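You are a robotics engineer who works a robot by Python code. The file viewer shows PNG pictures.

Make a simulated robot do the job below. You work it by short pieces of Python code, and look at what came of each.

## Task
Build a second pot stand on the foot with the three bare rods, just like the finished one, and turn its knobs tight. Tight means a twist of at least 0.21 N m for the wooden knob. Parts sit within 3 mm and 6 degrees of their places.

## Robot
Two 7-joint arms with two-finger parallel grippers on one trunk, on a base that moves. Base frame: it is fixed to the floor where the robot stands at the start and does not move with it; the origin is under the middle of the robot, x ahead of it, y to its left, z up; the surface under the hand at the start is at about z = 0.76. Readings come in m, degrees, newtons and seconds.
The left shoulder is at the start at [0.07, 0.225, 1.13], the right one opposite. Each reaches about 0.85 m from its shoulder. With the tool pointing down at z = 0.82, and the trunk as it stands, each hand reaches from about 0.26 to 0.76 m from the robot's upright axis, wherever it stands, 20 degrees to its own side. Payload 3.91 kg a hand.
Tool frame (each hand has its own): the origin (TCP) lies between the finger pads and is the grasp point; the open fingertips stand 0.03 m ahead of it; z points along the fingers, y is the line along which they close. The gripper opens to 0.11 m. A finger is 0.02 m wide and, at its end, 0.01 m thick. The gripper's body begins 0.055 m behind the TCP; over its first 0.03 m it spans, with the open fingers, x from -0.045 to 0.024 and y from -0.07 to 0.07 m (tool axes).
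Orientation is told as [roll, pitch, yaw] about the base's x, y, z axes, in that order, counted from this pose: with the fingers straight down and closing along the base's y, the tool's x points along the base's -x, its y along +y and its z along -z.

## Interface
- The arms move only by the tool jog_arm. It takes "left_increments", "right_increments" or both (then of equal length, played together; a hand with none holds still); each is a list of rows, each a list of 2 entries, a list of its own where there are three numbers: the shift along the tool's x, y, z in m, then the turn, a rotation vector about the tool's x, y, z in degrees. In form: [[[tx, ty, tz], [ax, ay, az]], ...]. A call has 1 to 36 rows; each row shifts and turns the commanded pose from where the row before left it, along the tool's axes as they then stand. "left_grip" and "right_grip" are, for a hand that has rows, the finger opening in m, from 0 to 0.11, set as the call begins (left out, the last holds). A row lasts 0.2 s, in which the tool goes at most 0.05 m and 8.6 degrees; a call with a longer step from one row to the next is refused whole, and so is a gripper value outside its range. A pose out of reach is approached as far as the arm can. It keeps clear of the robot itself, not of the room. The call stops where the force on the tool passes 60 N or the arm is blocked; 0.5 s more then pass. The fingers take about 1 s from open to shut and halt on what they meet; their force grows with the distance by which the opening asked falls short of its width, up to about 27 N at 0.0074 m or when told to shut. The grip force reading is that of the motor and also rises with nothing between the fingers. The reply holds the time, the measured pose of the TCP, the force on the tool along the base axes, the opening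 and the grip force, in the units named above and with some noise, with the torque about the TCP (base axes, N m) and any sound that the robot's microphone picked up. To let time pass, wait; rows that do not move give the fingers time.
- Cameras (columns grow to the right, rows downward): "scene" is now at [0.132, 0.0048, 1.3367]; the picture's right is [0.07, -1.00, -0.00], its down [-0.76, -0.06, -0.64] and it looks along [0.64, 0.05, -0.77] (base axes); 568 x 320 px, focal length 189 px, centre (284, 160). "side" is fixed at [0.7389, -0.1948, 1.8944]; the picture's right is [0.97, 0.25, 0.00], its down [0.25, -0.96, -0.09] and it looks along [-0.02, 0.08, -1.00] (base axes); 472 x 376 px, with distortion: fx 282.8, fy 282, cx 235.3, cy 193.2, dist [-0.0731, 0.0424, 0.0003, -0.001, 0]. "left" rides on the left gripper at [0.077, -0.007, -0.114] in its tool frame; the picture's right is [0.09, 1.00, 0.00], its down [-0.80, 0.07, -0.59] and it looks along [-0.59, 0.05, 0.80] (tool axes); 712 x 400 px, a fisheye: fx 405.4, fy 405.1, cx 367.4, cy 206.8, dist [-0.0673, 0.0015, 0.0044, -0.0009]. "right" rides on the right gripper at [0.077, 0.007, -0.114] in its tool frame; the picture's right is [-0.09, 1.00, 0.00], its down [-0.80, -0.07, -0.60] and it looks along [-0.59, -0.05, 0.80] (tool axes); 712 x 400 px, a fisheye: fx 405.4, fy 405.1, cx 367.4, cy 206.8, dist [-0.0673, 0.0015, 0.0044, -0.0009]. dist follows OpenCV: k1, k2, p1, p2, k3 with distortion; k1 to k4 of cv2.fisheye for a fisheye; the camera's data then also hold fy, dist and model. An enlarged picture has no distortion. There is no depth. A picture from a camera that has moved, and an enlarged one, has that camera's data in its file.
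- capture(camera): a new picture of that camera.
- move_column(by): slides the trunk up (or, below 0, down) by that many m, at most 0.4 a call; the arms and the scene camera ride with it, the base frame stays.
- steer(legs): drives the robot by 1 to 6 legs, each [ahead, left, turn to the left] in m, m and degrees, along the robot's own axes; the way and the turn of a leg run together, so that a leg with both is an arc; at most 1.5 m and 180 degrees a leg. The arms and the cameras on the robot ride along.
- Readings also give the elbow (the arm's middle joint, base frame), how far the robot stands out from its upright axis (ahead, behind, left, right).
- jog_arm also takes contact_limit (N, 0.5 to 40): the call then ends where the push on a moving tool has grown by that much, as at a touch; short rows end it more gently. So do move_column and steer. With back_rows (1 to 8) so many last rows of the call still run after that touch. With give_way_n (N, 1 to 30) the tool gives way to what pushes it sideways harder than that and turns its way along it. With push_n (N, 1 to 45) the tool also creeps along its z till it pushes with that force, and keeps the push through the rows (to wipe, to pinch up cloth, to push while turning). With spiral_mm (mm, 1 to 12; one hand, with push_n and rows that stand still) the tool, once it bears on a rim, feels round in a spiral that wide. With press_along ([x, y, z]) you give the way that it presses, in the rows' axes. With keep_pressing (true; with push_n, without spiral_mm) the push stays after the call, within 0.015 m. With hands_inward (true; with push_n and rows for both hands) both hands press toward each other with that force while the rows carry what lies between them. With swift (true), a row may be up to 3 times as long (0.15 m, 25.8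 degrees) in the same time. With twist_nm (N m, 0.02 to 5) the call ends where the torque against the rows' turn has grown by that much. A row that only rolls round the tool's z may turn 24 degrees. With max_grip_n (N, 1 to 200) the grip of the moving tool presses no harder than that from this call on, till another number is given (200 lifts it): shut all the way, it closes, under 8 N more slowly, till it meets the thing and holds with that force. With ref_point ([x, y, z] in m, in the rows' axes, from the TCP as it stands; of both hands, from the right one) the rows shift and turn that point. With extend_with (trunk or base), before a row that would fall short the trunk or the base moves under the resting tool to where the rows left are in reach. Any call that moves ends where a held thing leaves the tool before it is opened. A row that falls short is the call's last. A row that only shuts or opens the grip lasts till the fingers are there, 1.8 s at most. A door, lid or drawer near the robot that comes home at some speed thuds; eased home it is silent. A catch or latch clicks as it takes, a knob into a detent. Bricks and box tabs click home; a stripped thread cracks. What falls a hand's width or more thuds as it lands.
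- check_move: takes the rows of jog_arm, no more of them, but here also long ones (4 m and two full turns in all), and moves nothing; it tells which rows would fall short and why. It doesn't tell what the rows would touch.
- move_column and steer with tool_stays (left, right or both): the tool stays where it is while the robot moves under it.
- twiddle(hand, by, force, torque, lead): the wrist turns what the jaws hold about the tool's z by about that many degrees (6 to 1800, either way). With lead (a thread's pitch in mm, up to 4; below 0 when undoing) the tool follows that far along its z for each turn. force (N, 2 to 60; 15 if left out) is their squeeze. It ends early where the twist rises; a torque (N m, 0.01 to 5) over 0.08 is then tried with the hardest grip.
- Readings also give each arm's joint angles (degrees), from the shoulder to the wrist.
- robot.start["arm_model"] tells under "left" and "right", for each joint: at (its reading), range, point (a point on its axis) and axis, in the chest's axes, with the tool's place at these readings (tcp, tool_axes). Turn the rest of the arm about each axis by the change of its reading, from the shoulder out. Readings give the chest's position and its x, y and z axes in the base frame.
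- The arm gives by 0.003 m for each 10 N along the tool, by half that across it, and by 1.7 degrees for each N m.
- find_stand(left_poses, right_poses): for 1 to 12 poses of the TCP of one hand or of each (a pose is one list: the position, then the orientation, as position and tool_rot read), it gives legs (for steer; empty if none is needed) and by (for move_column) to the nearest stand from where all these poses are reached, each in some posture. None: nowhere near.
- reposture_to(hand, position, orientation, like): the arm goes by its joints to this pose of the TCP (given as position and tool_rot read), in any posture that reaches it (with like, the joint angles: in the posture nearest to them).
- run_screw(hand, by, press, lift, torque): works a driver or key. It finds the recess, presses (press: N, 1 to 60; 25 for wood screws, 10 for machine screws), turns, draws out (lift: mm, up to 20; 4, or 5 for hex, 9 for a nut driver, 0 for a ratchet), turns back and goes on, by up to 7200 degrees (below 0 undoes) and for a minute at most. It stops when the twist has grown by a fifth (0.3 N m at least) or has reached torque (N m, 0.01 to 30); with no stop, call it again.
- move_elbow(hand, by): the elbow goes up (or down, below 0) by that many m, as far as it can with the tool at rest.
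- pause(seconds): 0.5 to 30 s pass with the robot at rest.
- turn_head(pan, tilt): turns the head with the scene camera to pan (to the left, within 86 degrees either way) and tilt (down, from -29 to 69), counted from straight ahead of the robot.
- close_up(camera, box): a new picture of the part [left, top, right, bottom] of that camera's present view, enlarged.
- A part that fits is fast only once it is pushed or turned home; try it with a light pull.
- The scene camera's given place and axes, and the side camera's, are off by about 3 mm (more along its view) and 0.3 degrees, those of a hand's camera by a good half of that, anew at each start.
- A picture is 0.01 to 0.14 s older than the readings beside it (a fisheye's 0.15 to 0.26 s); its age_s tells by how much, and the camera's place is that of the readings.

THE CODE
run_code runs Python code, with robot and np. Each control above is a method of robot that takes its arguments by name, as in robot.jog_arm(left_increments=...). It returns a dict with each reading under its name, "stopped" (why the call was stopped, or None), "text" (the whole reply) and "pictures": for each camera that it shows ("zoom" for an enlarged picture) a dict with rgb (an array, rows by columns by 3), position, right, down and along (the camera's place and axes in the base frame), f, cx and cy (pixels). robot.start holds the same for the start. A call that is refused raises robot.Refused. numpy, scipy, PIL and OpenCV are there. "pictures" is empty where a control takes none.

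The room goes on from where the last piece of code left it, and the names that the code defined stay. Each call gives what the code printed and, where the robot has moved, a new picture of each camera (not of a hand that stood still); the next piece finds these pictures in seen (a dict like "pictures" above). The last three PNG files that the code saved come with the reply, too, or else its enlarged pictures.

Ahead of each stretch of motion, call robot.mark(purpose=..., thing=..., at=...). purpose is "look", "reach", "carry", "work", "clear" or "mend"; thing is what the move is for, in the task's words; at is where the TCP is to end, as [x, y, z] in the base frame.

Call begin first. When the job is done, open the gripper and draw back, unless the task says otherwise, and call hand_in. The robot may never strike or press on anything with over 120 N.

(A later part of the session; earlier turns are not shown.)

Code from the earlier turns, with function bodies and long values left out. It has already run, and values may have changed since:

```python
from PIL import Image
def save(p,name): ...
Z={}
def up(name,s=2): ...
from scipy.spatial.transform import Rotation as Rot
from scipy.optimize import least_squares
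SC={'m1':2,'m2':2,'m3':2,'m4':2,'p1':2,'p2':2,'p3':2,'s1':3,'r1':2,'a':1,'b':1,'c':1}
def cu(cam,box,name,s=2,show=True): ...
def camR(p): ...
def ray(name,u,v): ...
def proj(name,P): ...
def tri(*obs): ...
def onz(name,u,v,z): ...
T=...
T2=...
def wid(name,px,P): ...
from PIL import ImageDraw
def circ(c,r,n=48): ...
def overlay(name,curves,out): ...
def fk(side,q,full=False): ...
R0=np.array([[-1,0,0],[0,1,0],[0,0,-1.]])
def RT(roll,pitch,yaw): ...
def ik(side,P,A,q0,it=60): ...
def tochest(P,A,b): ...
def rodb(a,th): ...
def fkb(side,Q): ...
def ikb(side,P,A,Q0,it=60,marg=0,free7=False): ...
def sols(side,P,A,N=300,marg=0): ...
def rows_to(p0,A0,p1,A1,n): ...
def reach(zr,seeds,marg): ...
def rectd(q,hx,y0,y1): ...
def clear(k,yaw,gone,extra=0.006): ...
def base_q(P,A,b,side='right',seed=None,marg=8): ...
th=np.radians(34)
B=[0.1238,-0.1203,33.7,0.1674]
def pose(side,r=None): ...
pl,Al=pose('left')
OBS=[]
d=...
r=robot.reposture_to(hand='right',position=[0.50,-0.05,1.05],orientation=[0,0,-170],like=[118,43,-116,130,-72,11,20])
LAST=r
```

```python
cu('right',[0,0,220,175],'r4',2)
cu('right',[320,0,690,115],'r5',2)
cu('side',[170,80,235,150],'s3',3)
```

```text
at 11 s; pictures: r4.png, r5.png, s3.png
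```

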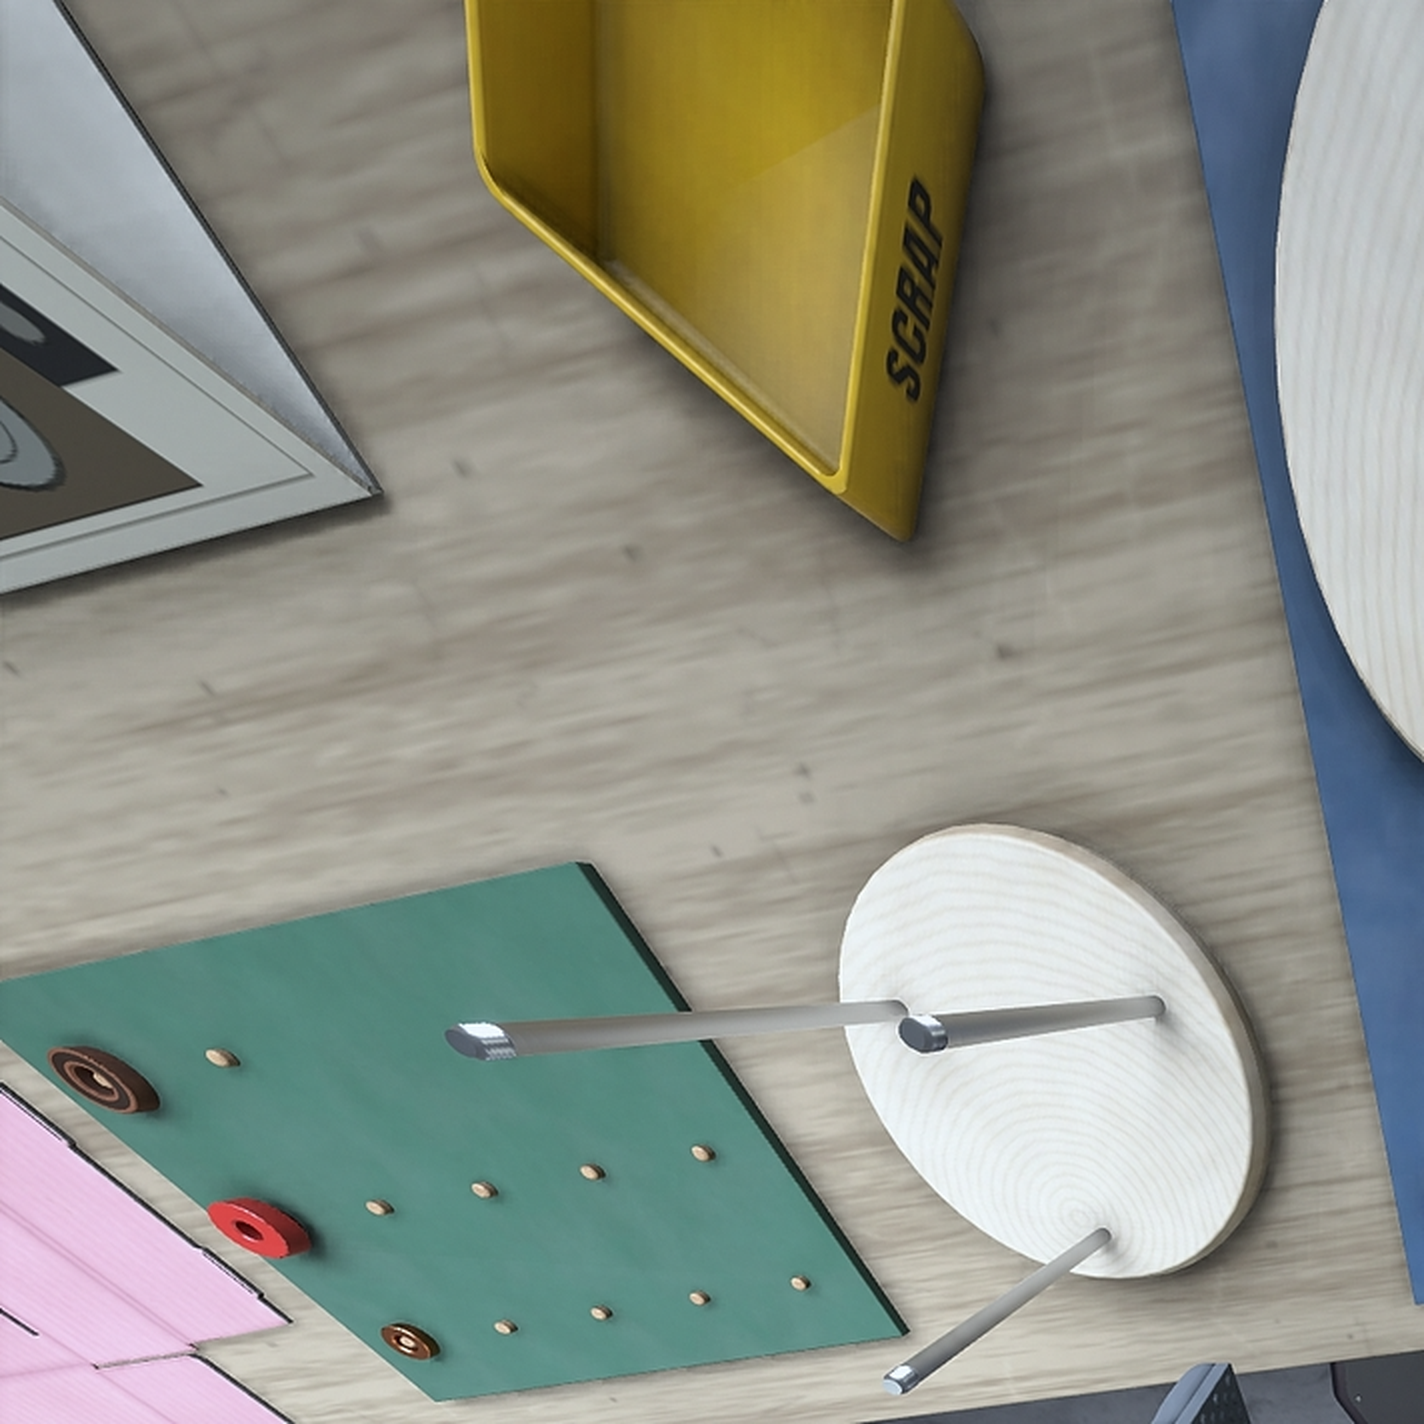

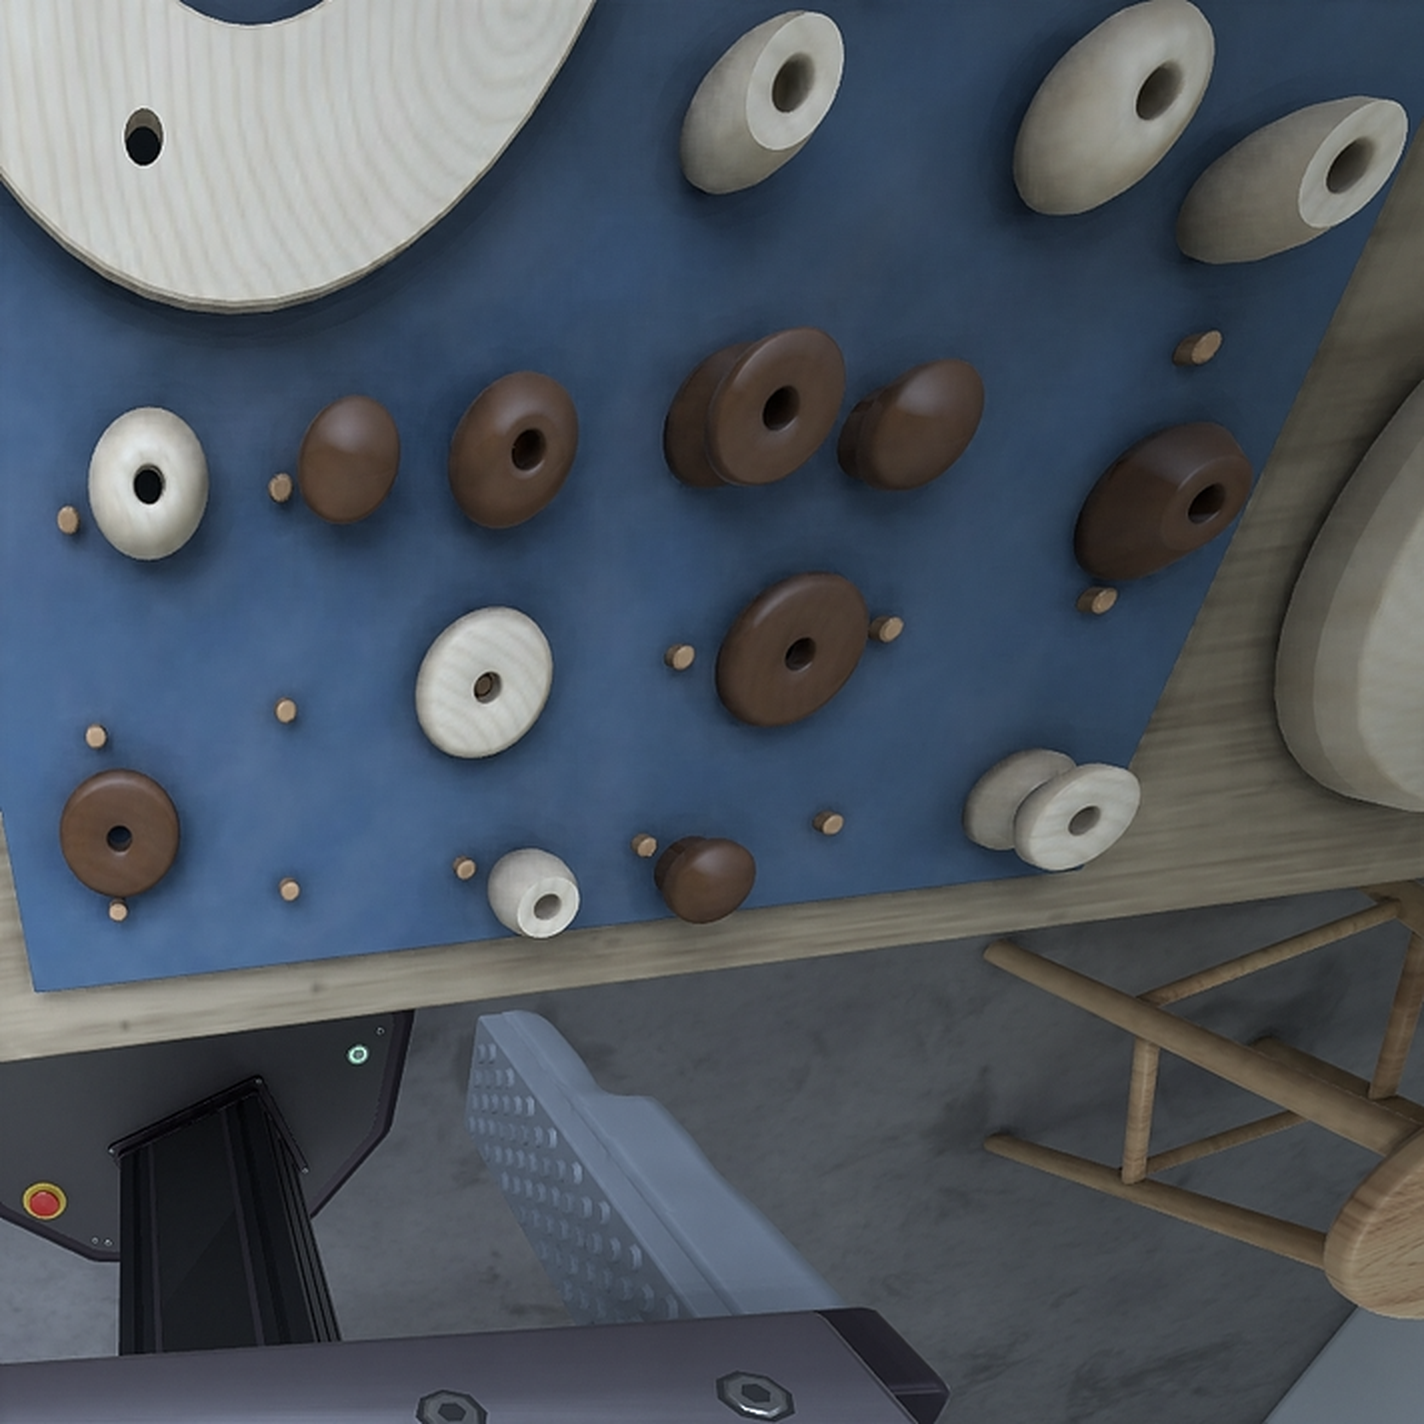

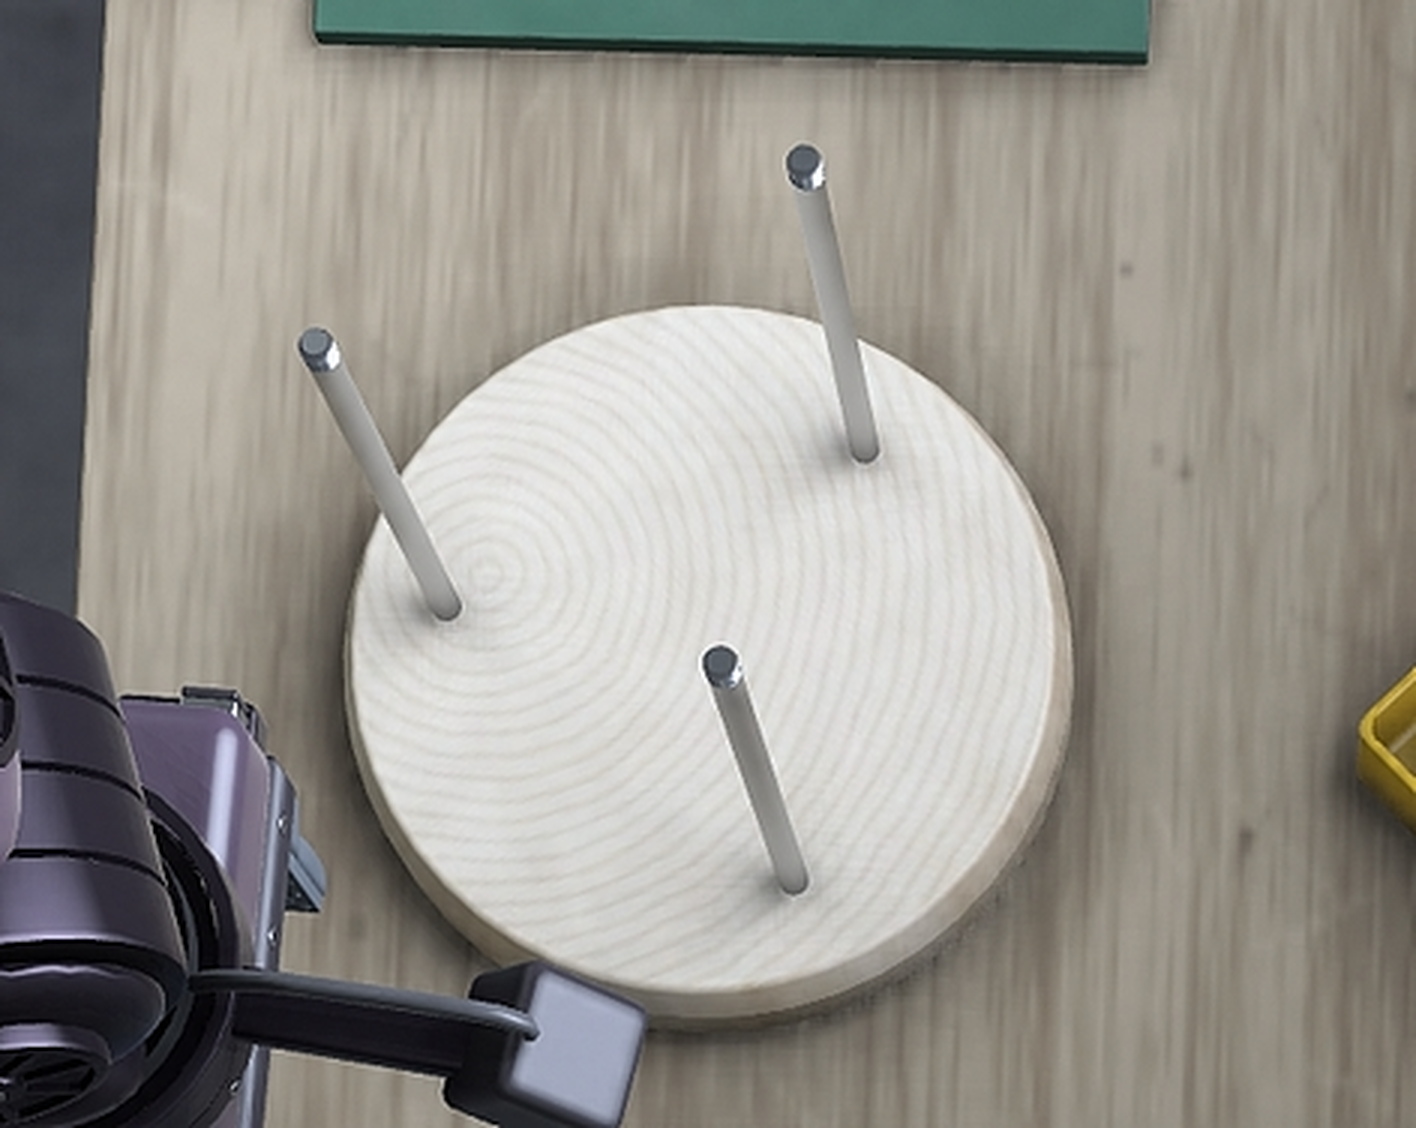

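```python
for k,u,v in [('tipL',465,1040),('tipR',915,1034),('tipN',894,1386),('rootR',1154,1006),('rootN',1103,1236)]: OBS.append((k,'r4',u,v))
for k,u,v in [('ringh1',143,137),('barB',793,82),('ballB',1160,91),('barC',1352,163),('ballA',148,484),('dball',529,449),('spoolA',781,407),('coneA',1206,503),('wdisc',487,687),('discB',800,653),('discA',119,838),('barA',547,906),('wspool',1084,820)]: OBS.append((k,'r5',u,v))
OBS.append(('tipN','s3',316,345))
def camof(v): return {'r':'right','l':'left','s':'side'}.get(v[0],'scene')
CAMS=['right','left','side','scene']
CAL={c:np.zeros(6) for c in CAMS}
def campose(v,cal=None):
    p=Z[v]; R=camR(p); c=(cal or CAL)[camof(v)]
    return np.array(p['position'])+R@c[:3],R@Rot.from_rotvec(c[3:]).as_matrix()
def ray(name,u,v):
    p=Z[name]; s=SC[name]; o,R=campose(name)
    d=R@np.array([(u/s-p['cx'])/p['f'],(v/s-p['cy'])/p['f'],1]); return o,d/np.linalg.norm(d)
def proj(name,P):
    p=Z[name]; s=SC[name]; o,R=campose(name); q=(np.atleast_2d(P)-o)@R
    return np.c_[q[:,0]/q[:,2]*p['f']+p['cx'],q[:,1]/q[:,2]*p['f']+p['cy']]*s
def BA(show=True):
    global PT
    ks=sorted({o[0] for o in OBS}); ks=[k for k in ks if sum(o[0]==k for o in OBS)>1]; ob=[o for o in OBS if o[0] in ks]
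    X0=np.array([tri(*[o[1:] for o in ob if o[0]==k])[0] for k in ks])
    key=lambda v:(camof(v),)+tuple(np.round(Z[v]['position'],4))
    st=sorted({key(o[1]) for o in ob}); 
    R_=np.array([camR(Z[o[1]]) for o in ob]); O_=np.array([Z[o[1]]['position'] for o in ob])
    D_=np.array([[(o[2]/SC[o[1]]-Z[o[1]]['cx'])/Z[o[1]]['f'],(o[3]/SC[o[1]]-Z[o[1]]['cy'])/Z[o[1]]['f'],1] for o in ob]); D_/=np.linalg.norm(D_,axis=1)[:,None]
    ci=np.array([CAMS.index(camof(o[1])) for o in ob]); si=np.array([st.index(key(o[1])) for o in ob]); ki=np.array([ks.index(o[0]) for o in ob])
    pri=np.array([[.002]*3+[.003]*3]*2+[[.003,.003,.006]+[.005]*3]*2); spri=np.array([.0002]*3+[.0005]*3)
    def res(x,raw=False):
        C=x[:24].reshape(4,6); S=x[24:24+6*len(st)].reshape(-1,6); X=x[24+6*len(st):].reshape(-1,3)
        c=C[ci]+S[si]; o=O_+np.einsum('nij,nj->ni',R_,c[:,:3]); d=np.einsum('nij,nj->ni',R_,Rot.from_rotvec(c[:,3:]).apply(D_))
        w=X[ki]-o; L=(w*d).sum(1); e=w-L[:,None]*d
        if raw: return np.linalg.norm(e,axis=1)
        return np.r_[(e/(0.0001+0.0004*L[:,None])).ravel(),(C/pri).ravel(),(S/spri).ravel()]
    s=least_squares(res,np.r_[np.zeros(24+6*len(st)),X0.ravel()],x_scale=1e-3)
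    for i,c in enumerate(CAMS): CAL[c]=s.x[6*i:6*i+6]
    PT=dict(zip(ks,s.x[24+6*len(st):].reshape(-1,3))); e=res(s.x,True)
    cov=np.linalg.inv(s.jac.T@s.jac); sd=np.sqrt(np.diag(cov))
    print('rms mm',np.sqrt((e**2).mean())*1000,[(ob[i][:2],round(e[i]*1000,2)) for i in np.argsort(-e)[:4]])
    for i,c in enumerate(CAMS): print(c,(CAL[c][:3]*1000).round(2),np.degrees(CAL[c][3:]).round(2),'sd',(sd[6*i:6*i+3]*1000).round(2))
    if show:
        for j,k in enumerate(ks): print(k,PT[k].round(4),(sd[24+6*len(st)+3*j:][:3]*1000).round(2))
BA()
```

```text
rms mm 0.3543268584477444 [(('coneB', 'l2'), np.float64(1.96)), (('matc', 's1'), np.float64(0.93)), (('tipL', 'r3'), np.float64(0.8)), (('spoolA', 'l2'), np.float64(0.77))]
right [0.12 0.89 1.59] [0.05 0.07 0.12] sd [0.4  0.85 1.09]
left [-2.61  0.85  0.9 ] [-0.17  0.22 -0.02] sd [0.59 0.89 1.16]
side [-0.99  3.29 -3.49] [0.05 0.05 0.04] sd [1.85 1.96 1.6 ]
scene [ 0.12 -1.11 -4.22] [ 0.09  0.16 -0.04] sd [0.97 1.19 1.19]
ballA [ 0.5843 -0.0504  0.8034] [0.28 0.28 1.49]
ballB [ 0.6817 -0.2908  0.8037] [0.42 0.42 1.51]
ballC [ 0.8287 -0.2516  0.804 ] [0.61 0.56 1.65]
barA [ 0.4759 -0.2074  0.8069] [0.26 0.28 1.47]
barB [ 0.6743 -0.1986  0.8072] [0.36 0.35 1.5 ]
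barC [ 0.6734 -0.3453  0.807 ] [0.45 0.46 1.52]
coneA [ 0.6078 -0.3709  0.7946] [0.45 0.48 1.53]
coneB [ 0.7705 -0.3408  0.7951] [0.59 0.6  1.65]
coneC [ 0.8103 -0.1873  0.796 ] [0.56 0.51 1.63]
dball [ 0.6017 -0.1589  0.8033] [0.29 0.29 1.49]
discA [ 0.4806 -0.0501  0.7853] [0.25 0.25 1.48]
discB [ 0.5591 -0.2733  0.7846] [0.34 0.35 1.51]
discC [ 0.766  -0.2732  0.7853] [0.53 0.49 1.58]
matc [ 0.4977 -0.4279  0.7705] [0.53 0.58 1.71]
ringh1 [ 0.6536 -0.0423  0.7983] [0.35 0.32 1.52]
ringh2 [ 0.7297 -0.1272  0.7984] [0.44 0.4  1.53]
ringh3 [ 0.7651 -0.019   0.7986] [0.51 0.45 1.58]
rootL [0.5381 0.2098 0.7944] [0.51 0.51 1.6 ]
rootN [0.4454 0.1435 0.7947] [0.42 0.44 1.53]
rootR [0.5493 0.0968 0.7946] [0.37 0.36 1.51]
spoolA [ 0.6162 -0.2249  0.8075] [0.32 0.32 1.49]
spoolB [ 0.7361 -0.2127  0.8076] [0.46 0.42 1.54]
spoolC [ 0.8385 -0.3331  0.8077] [0.67 0.65 1.67]
tipL [0.538  0.2095 0.9573] [0.44 0.43 1.39]
tipN [0.4453 0.1426 0.9576] [0.37 0.37 1.39]
tipR [0.5495 0.0958 0.9572] [0.34 0.34 1.38]
wdisc [ 0.5404 -0.1715  0.785 ] [0.26 0.26 1.5 ]
wspool [ 0.5206 -0.3836  0.8063] [0.41 0.46 1.51]
at 11 s; pictures: none, as the robot has not moved
```

```python
pr,Ar=pose('right')
cu('right',[185,120,265,200],'rf1',1,False); cu('right',[475,100,555,180],'rf2',1,False)
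ims=[]
for nm,sg in (('rf1',-1),('rf2',1)):
    im=Image.fromarray(np.asarray(Z[nm]['rgb']).astype(np.uint8)); d=ImageDraw.Draw(im)
    for x in (0.01,-0.01):
        uv=proj(nm,pr+Ar@[x,sg*0.055,0.03])[0]; print(nm,x,uv); d.ellipse([uv[0]-2,uv[1]-2,uv[0]+2,uv[1]+2],outline='red')
    ims.append(np.array(im))
Image.fromarray(np.hstack(ims)).save('f.png')
print(Ar.T@(Z['rf1']['position']-pr), Ar.T@(campose('rf1')[0]-pr))
```

```text
rf1 0.01 [395.39036343 214.36014987]
rf1 -0.01 [491.43968185 499.44038335]
rf2 0.01 [206.7335089  202.76484566]
rf2 -0.01 [170.00993845 509.37377865]
[ 0.07677932  0.00843359 -0.11444907] [ 0.07511584  0.00840329 -0.11370144]
at 11 s; pictures: f.png
```

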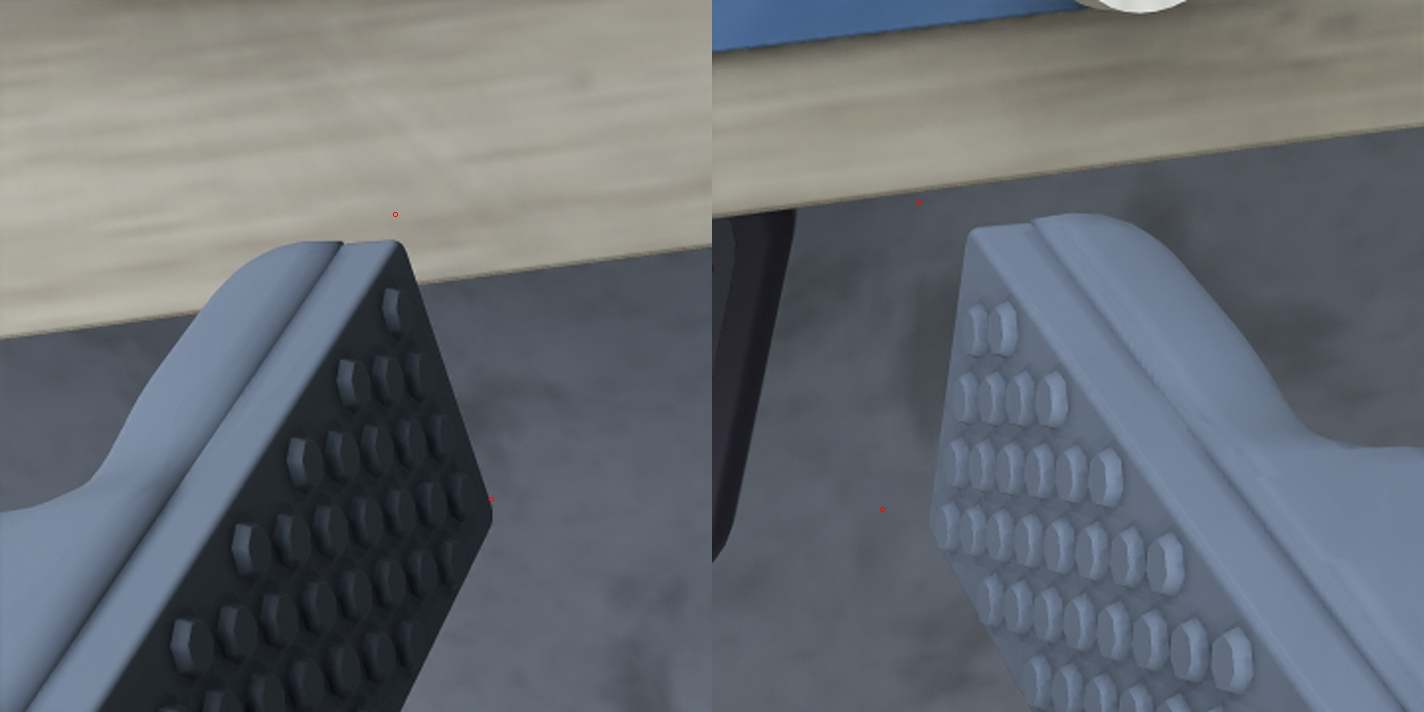

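```python
for i in range(4):
    r=robot.close_up(camera='right',box=[185,120,265,200]); p=r['pictures']['zoom']
    if i==0: print(r['text'])
    if 'right_position' in r:
        pr,Ar=pose('right',r); print(pr,r['right_tool_rot'],p['position'],(Ar.T@(p['position']-pr)).round(4),(Ar.T@camR(p)).round(4).ravel())
for nm,rr in (('start',robot.start),):
    p=rr['pictures']['right']; pr,Ar=pose('right',rr); print((Ar.T@(p['position']-pr)).round(4),(Ar.T@camR(p)).round(4).ravel())
p=LAST['pictures']['right']; pr,Ar=pose('right',LAST); print((Ar.T@(p['position']-pr)).round(4),(Ar.T@camR(p)).round(4).ravel())
print(Z['r4']['position'],Z['rf1']['position'],p['position'])
```

```text
6.55 times; it has an f, cx and cy of its own
[ 0.076   0.0071 -0.1139] [-0.0899 -0.8001 -0.593   0.996  -0.0731 -0.0523 -0.0015 -0.5953  0.8035]
Traceback (most recent call last):
  File "code20", line 9, in <module>
    p=LAST['pictures']['right']; pr,Ar=pose('right',LAST); print((Ar.T@(p['position']-pr)).round(4),(Ar.T@camR(p)).round(4).ravel())
      ~~~~~~~~~~~~~~~~^^^^^^^^^
KeyError: 'right'
at 11 s; pictures: 046_zoom.png, 047_zoom.png, 048_zoom.png
```

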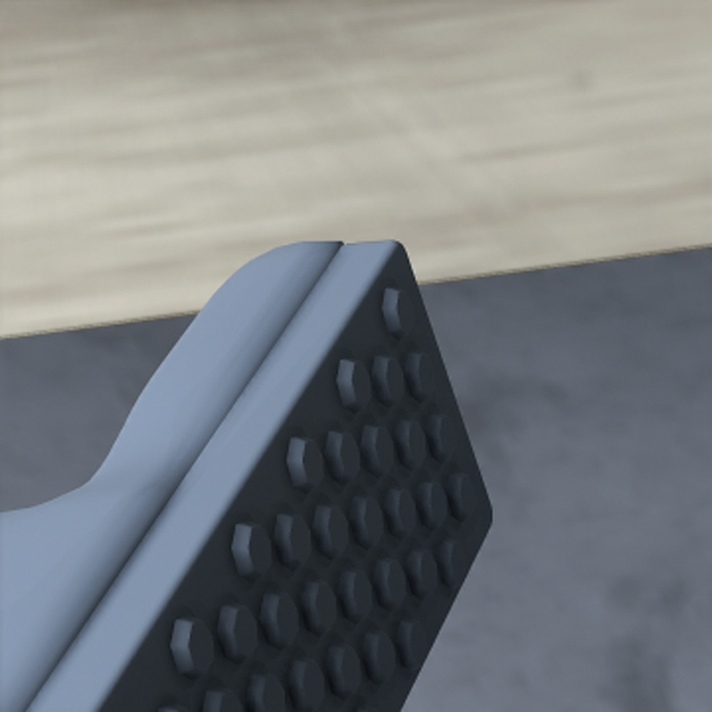

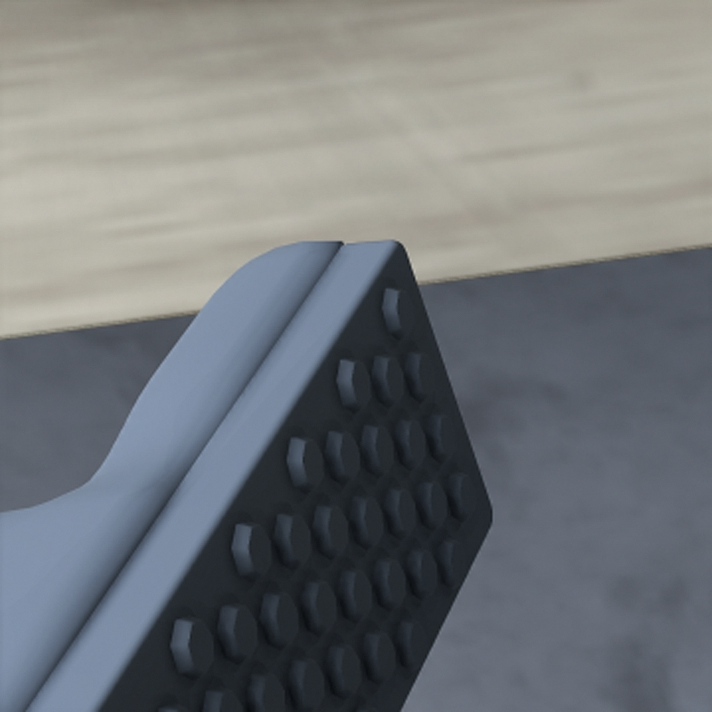

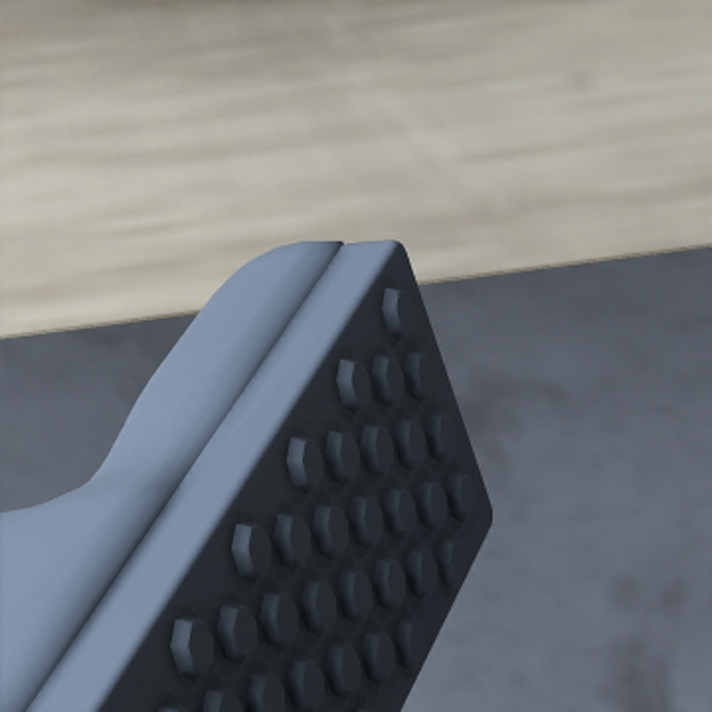

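```python
print(Z['r4']['position'],Z['r5']['position'],Z['rf1']['position'],Z['rf2']['position'],seen['right']['position'] if 'right' in seen else None)
print(Z['r4']['along'],Z['rf2']['along'])
for i in range(5):
    r=robot.capture(camera='right'); p=r['pictures']['right']
    if i==0: print(r.keys(), r['text'])
    print(p['position'],p['along'],r.get('right_position'))
r=robot.check_move(right_increments=[[[0,0,0.01],[0,0,0]]]); print(r.keys())
```

```text
[ 0.5765 -0.0449  1.1647] [ 0.5765 -0.0449  1.1647] [ 0.5765 -0.0449  1.1647] [ 0.5765 -0.0449  1.1647] [ 0.5765 -0.0449  1.1647]
[-0.5941 -0.0502 -0.8028] [-0.5941 -0.0502 -0.8028]
dict_keys(['stopped', 'text', 'taken', 'pictures']) taken
[ 0.5765 -0.0449  1.1647] [-0.5941 -0.0502 -0.8028] None
[ 0.5765 -0.0449  1.1647] [-0.5941 -0.0502 -0.8028] None
[ 0.5765 -0.0449  1.1647] [-0.5941 -0.0502 -0.8028] None
[ 0.5765 -0.0449  1.1647] [-0.5941 -0.0502 -0.8028] None
[ 0.5765 -0.0449  1.1647] [-0.5941 -0.0502 -0.8028] None
dict_keys(['stopped', 'text', 'every row is in reach', 'pictures'])
at 11 s; pictures: scene, side
```

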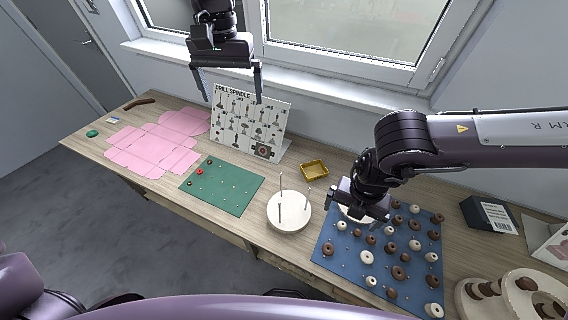

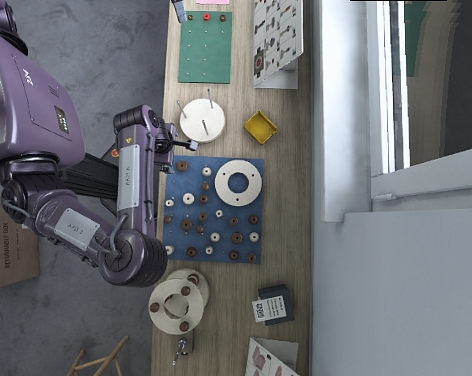

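```python
CMD={'right':(np.array([0.50,-0.05,1.05]),RT(0,0,190)),'left':pose('left')}
HE={'right':[],'left':[]}
def note_he(side,r):
    if side in r['pictures']:
        p=r['pictures'][side]; pr,Ar=pose(side,r); HE[side].append((Ar.T@(p['position']-pr),Ar.T@camR(p)))
for s in HE: note_he(s,robot.start)
def he(side):
    t=np.mean([h[0] for h in HE[side]]+[np.array([.077,.007 if side=='right' else -.007,-.114])]*2,0)
    return t,Rot.from_matrix([h[1] for h in HE[side]]).mean().as_matrix()
def toolpose(p,side='right'):
    t,R=he(side); A=camR(p)@R.T; return np.array(p['position'])-A@t,A
def rpy(A): return Rot.from_matrix(A@R0.T).as_euler('xyz',degrees=True).round(2)
def torows(side,poses):
    p,A=CMD[side]; rows=[]
    for q,Bq in poses:
        rows.append([[float(x) for x in A.T@(q-p)],[float(x) for x in np.degrees(Rot.from_matrix(A.T@Bq).as_rotvec())]]); p,A=q,Bq
    return rows
def bez(ctrl,t):
    P=np.array(ctrl,float)[None].repeat(len(t),0)
    while P.shape[1]>1: P=P[:,:-1]*(1-t)[:,None,None]+P[:,1:]*t[:,None,None]
    return P[:,0]
def curve(ctrl,A0,A1,vmax=0.046,n=None,rw=(0.0,1.0),ramp=0.3):
    t=np.linspace(0,1,400); P=bez(ctrl,t); s=np.r_[0,np.cumsum(np.linalg.norm(np.diff(P,axis=0),axis=1))]; L=s[-1]
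    rv=Rot.from_matrix(A0.T@A1).as_rotvec()
    for N in ([n] if n else range(2,37)):
        u=np.linspace(0,1,2001); v=np.minimum(1,np.minimum(u,1-u)/ramp); v=np.sin(v*np.pi/2); c=np.r_[0,np.cumsum((v[1:]+v[:-1])/2)]; c/=c[-1]
        f=np.interp(np.arange(N+1)/N,u,c); g=np.clip((f-rw[0])/(rw[1]-rw[0]),0,1); g=0.5*g+0.5*(3*g**2-2*g**3)
        if np.diff(f).max()*L<=vmax and np.diff(g).max()*np.degrees(np.linalg.norm(rv))<=8.4: break
    return [(np.array([np.interp(fi*L,s,P[:,k]) for k in range(3)]) if L>1e-9 else P[0],A0@Rot.from_rotvec(rv*gi).as_matrix()) for fi,gi in zip(f[1:],g[1:])]
def go(right=None,left=None,quiet=False,**kw):
    global LAST
    a={}
    if right: a['right_increments']=torows('right',right)
    if left: a['left_increments']=torows('left',left)
    r=robot.jog_arm(**a,**kw); LAST=r
    for s,ps in (('right',right),('left',left)):
        if ps:
            CMD[s]=ps[-1]; note_he(s,r)
            if s in r['pictures']: p,A=toolpose(r['pictures'][s],s)
            else: p,A=pose(s,r)
            if not quiet: print('t',r['time'],s,'err mm',((p-CMD[s][0])*1000).round(1),'pos',p.round(4),rpy(A),'F',r[s+'_contact_force'],'gap',r[s+'_finger_gap'],r[s+'_grip_force'],'q',np.round(r[s+'_joint angles']))
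    if r['stopped']: print('STOPPED',r['stopped'])
    for k in r:
        if 'sound' in k or 'hear' in k or 'short' in k: print(k,r[k])
    return r
dA=PT['discA']
pl,Al=CMD['left']; PL=np.array([.319,.342,1.0])
Lp=curve([pl,pl+[-.08,.03,-.05],PL+[-.01,.01,.1],PL],Al,RT(0,-44,-45))
p0,A0=CMD['right']; H=np.array([dA[0],dA[1],0.845])
Rp=curve([p0,[H[0],H[1],.98],H],A0,RT(0,0,190),n=len(Lp))
print(len(Lp),robot.check_move(right_increments=torows('right',Rp),left_increments=torows('left',Lp))['text'])
robot.mark(purpose='reach',thing='first dark disc bead on the mat',at=[float(H[0]),float(H[1]),0.802])
r=go(Rp,Lp,right_grip=0.058); print(r['text']); print(r['pictures'].keys())
```

```text
17 every row is in reach
t 15.6 right err mm [ 1.  -0.5  0.1] pos [ 0.4816 -0.0506  0.8451] [  -0.1   -0.2 -169.9] F [-0.5, 0.0, -0.1] gap 0.0575 0.1 q [  87.   35. -127.  115.  -55.  -18.    9.]
t 15.6 left err mm [-1.8 -0.5 -0.3] pos [0.3172 0.3415 0.9997] [  0.1 -44.1 -44.9] F [-0.4, 0.8, -0.3] gap 0.11 0.1 q [ 116.   86. -135.  112.  -43.   30.   42.]
time: 15.6
left_position: [0.3172, 0.3415, 0.9997]
left_tool_rot: [0.1, -44.1, -44.9]
left_contact_force: [-0.4, 0.8, -0.3]
left_wrist_torque: [0.02, 0.01, 0.01]
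left_finger_gap: 0.11
left_grip_force: 0.1
left_joint angles: [115.5, 85.8, -134.9, 111.7, -43.4, 29.5, 41.7]
left_elbow: [-0.0766, 0.3779, 1.2986]
right_position: [0.4816, -0.0506, 0.8451]
right_tool_rot: [-0.1, -0.2, -169.9]
right_contact_force: [-0.5, 0.0, -0.1]
right_wrist_torque: [0.02, 0.01, -0.01]
right_finger_gap: 0.0575
right_grip_force: 0.1
right_joint angles: [86.8, 34.8, -126.8, 114.7, -54.7, -17.8, 8.8]
right_elbow: [0.6054, -0.2568, 1.2686]
left joints allow a turn about the tool's z of: [210.0, -130.0]
right joints allow a turn about the tool's z of: [170.0, -190.0]
trunk travel left (down, up): [-0.793, 0.147]
robot x, y, heading: [0.1238, -0.1204, 33.7]
stands out: [0.488, 0.265, 0.59, 0.459]
chest position: [0.1247, -0.1157, 1.296]
chest axes: [[0.8309, 0.5565, -0.0033], [-0.5565, 0.8309, -0.001], [0.0022, 0.0026, 1.0]]
head pan, tilt: [4.2, 49.8]
dict_keys([])
at 16 s; pictures: scene, right, left, side
```

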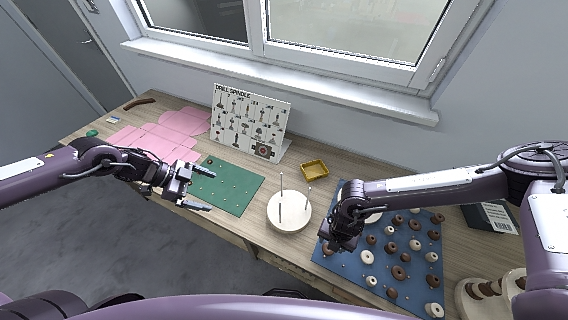

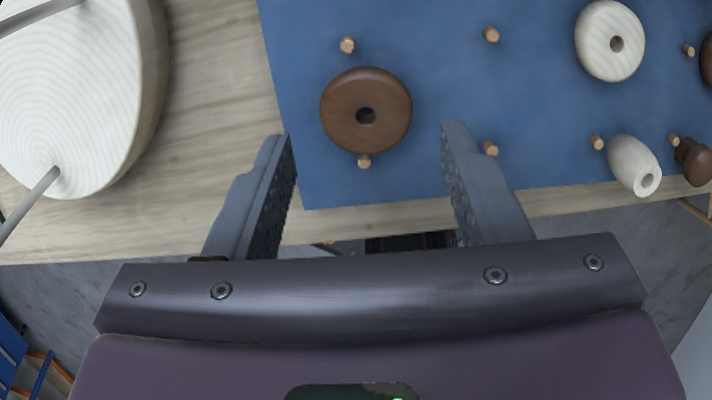

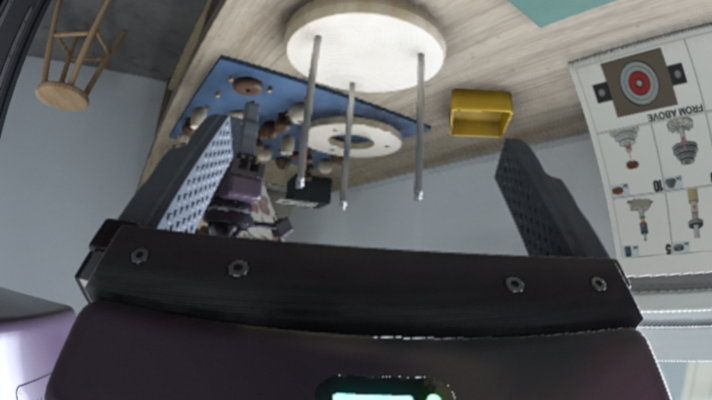

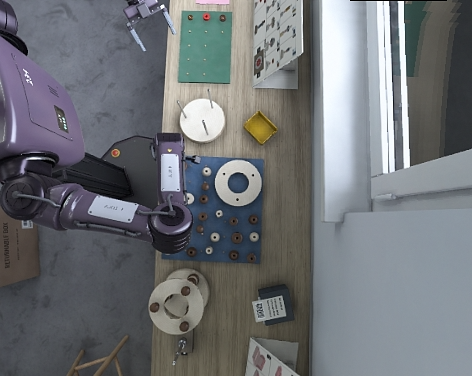

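```python
for s in ('right','left'):
    p=seen[s]; pr,Ar=pose(s); HE[s].append((Ar.T@(p['position']-pr),Ar.T@camR(p))); print(HE[s][-1][0].round(4))
cu('right',[290,20,460,190],'r6',2)
cu('left',[280,20,450,220],'l3',2)
cu('left',[180,50,320,190],'l4',2)
print(proj('r6',PT['discA']),proj('l3',[PT[k] for k in ('tipN','tipR','tipL')]))
```

```text
[ 0.0759  0.0061 -0.1139]
[ 0.0751 -0.0069 -0.1156]
[[644.45465657 873.92439751]] [[ 301.60492569 1218.66754647]
 [ 578.84020131 1352.01170274]
 [1061.43498145 1294.58170364]]
at 16 s; pictures: r6.png, l3.png, l4.png
```

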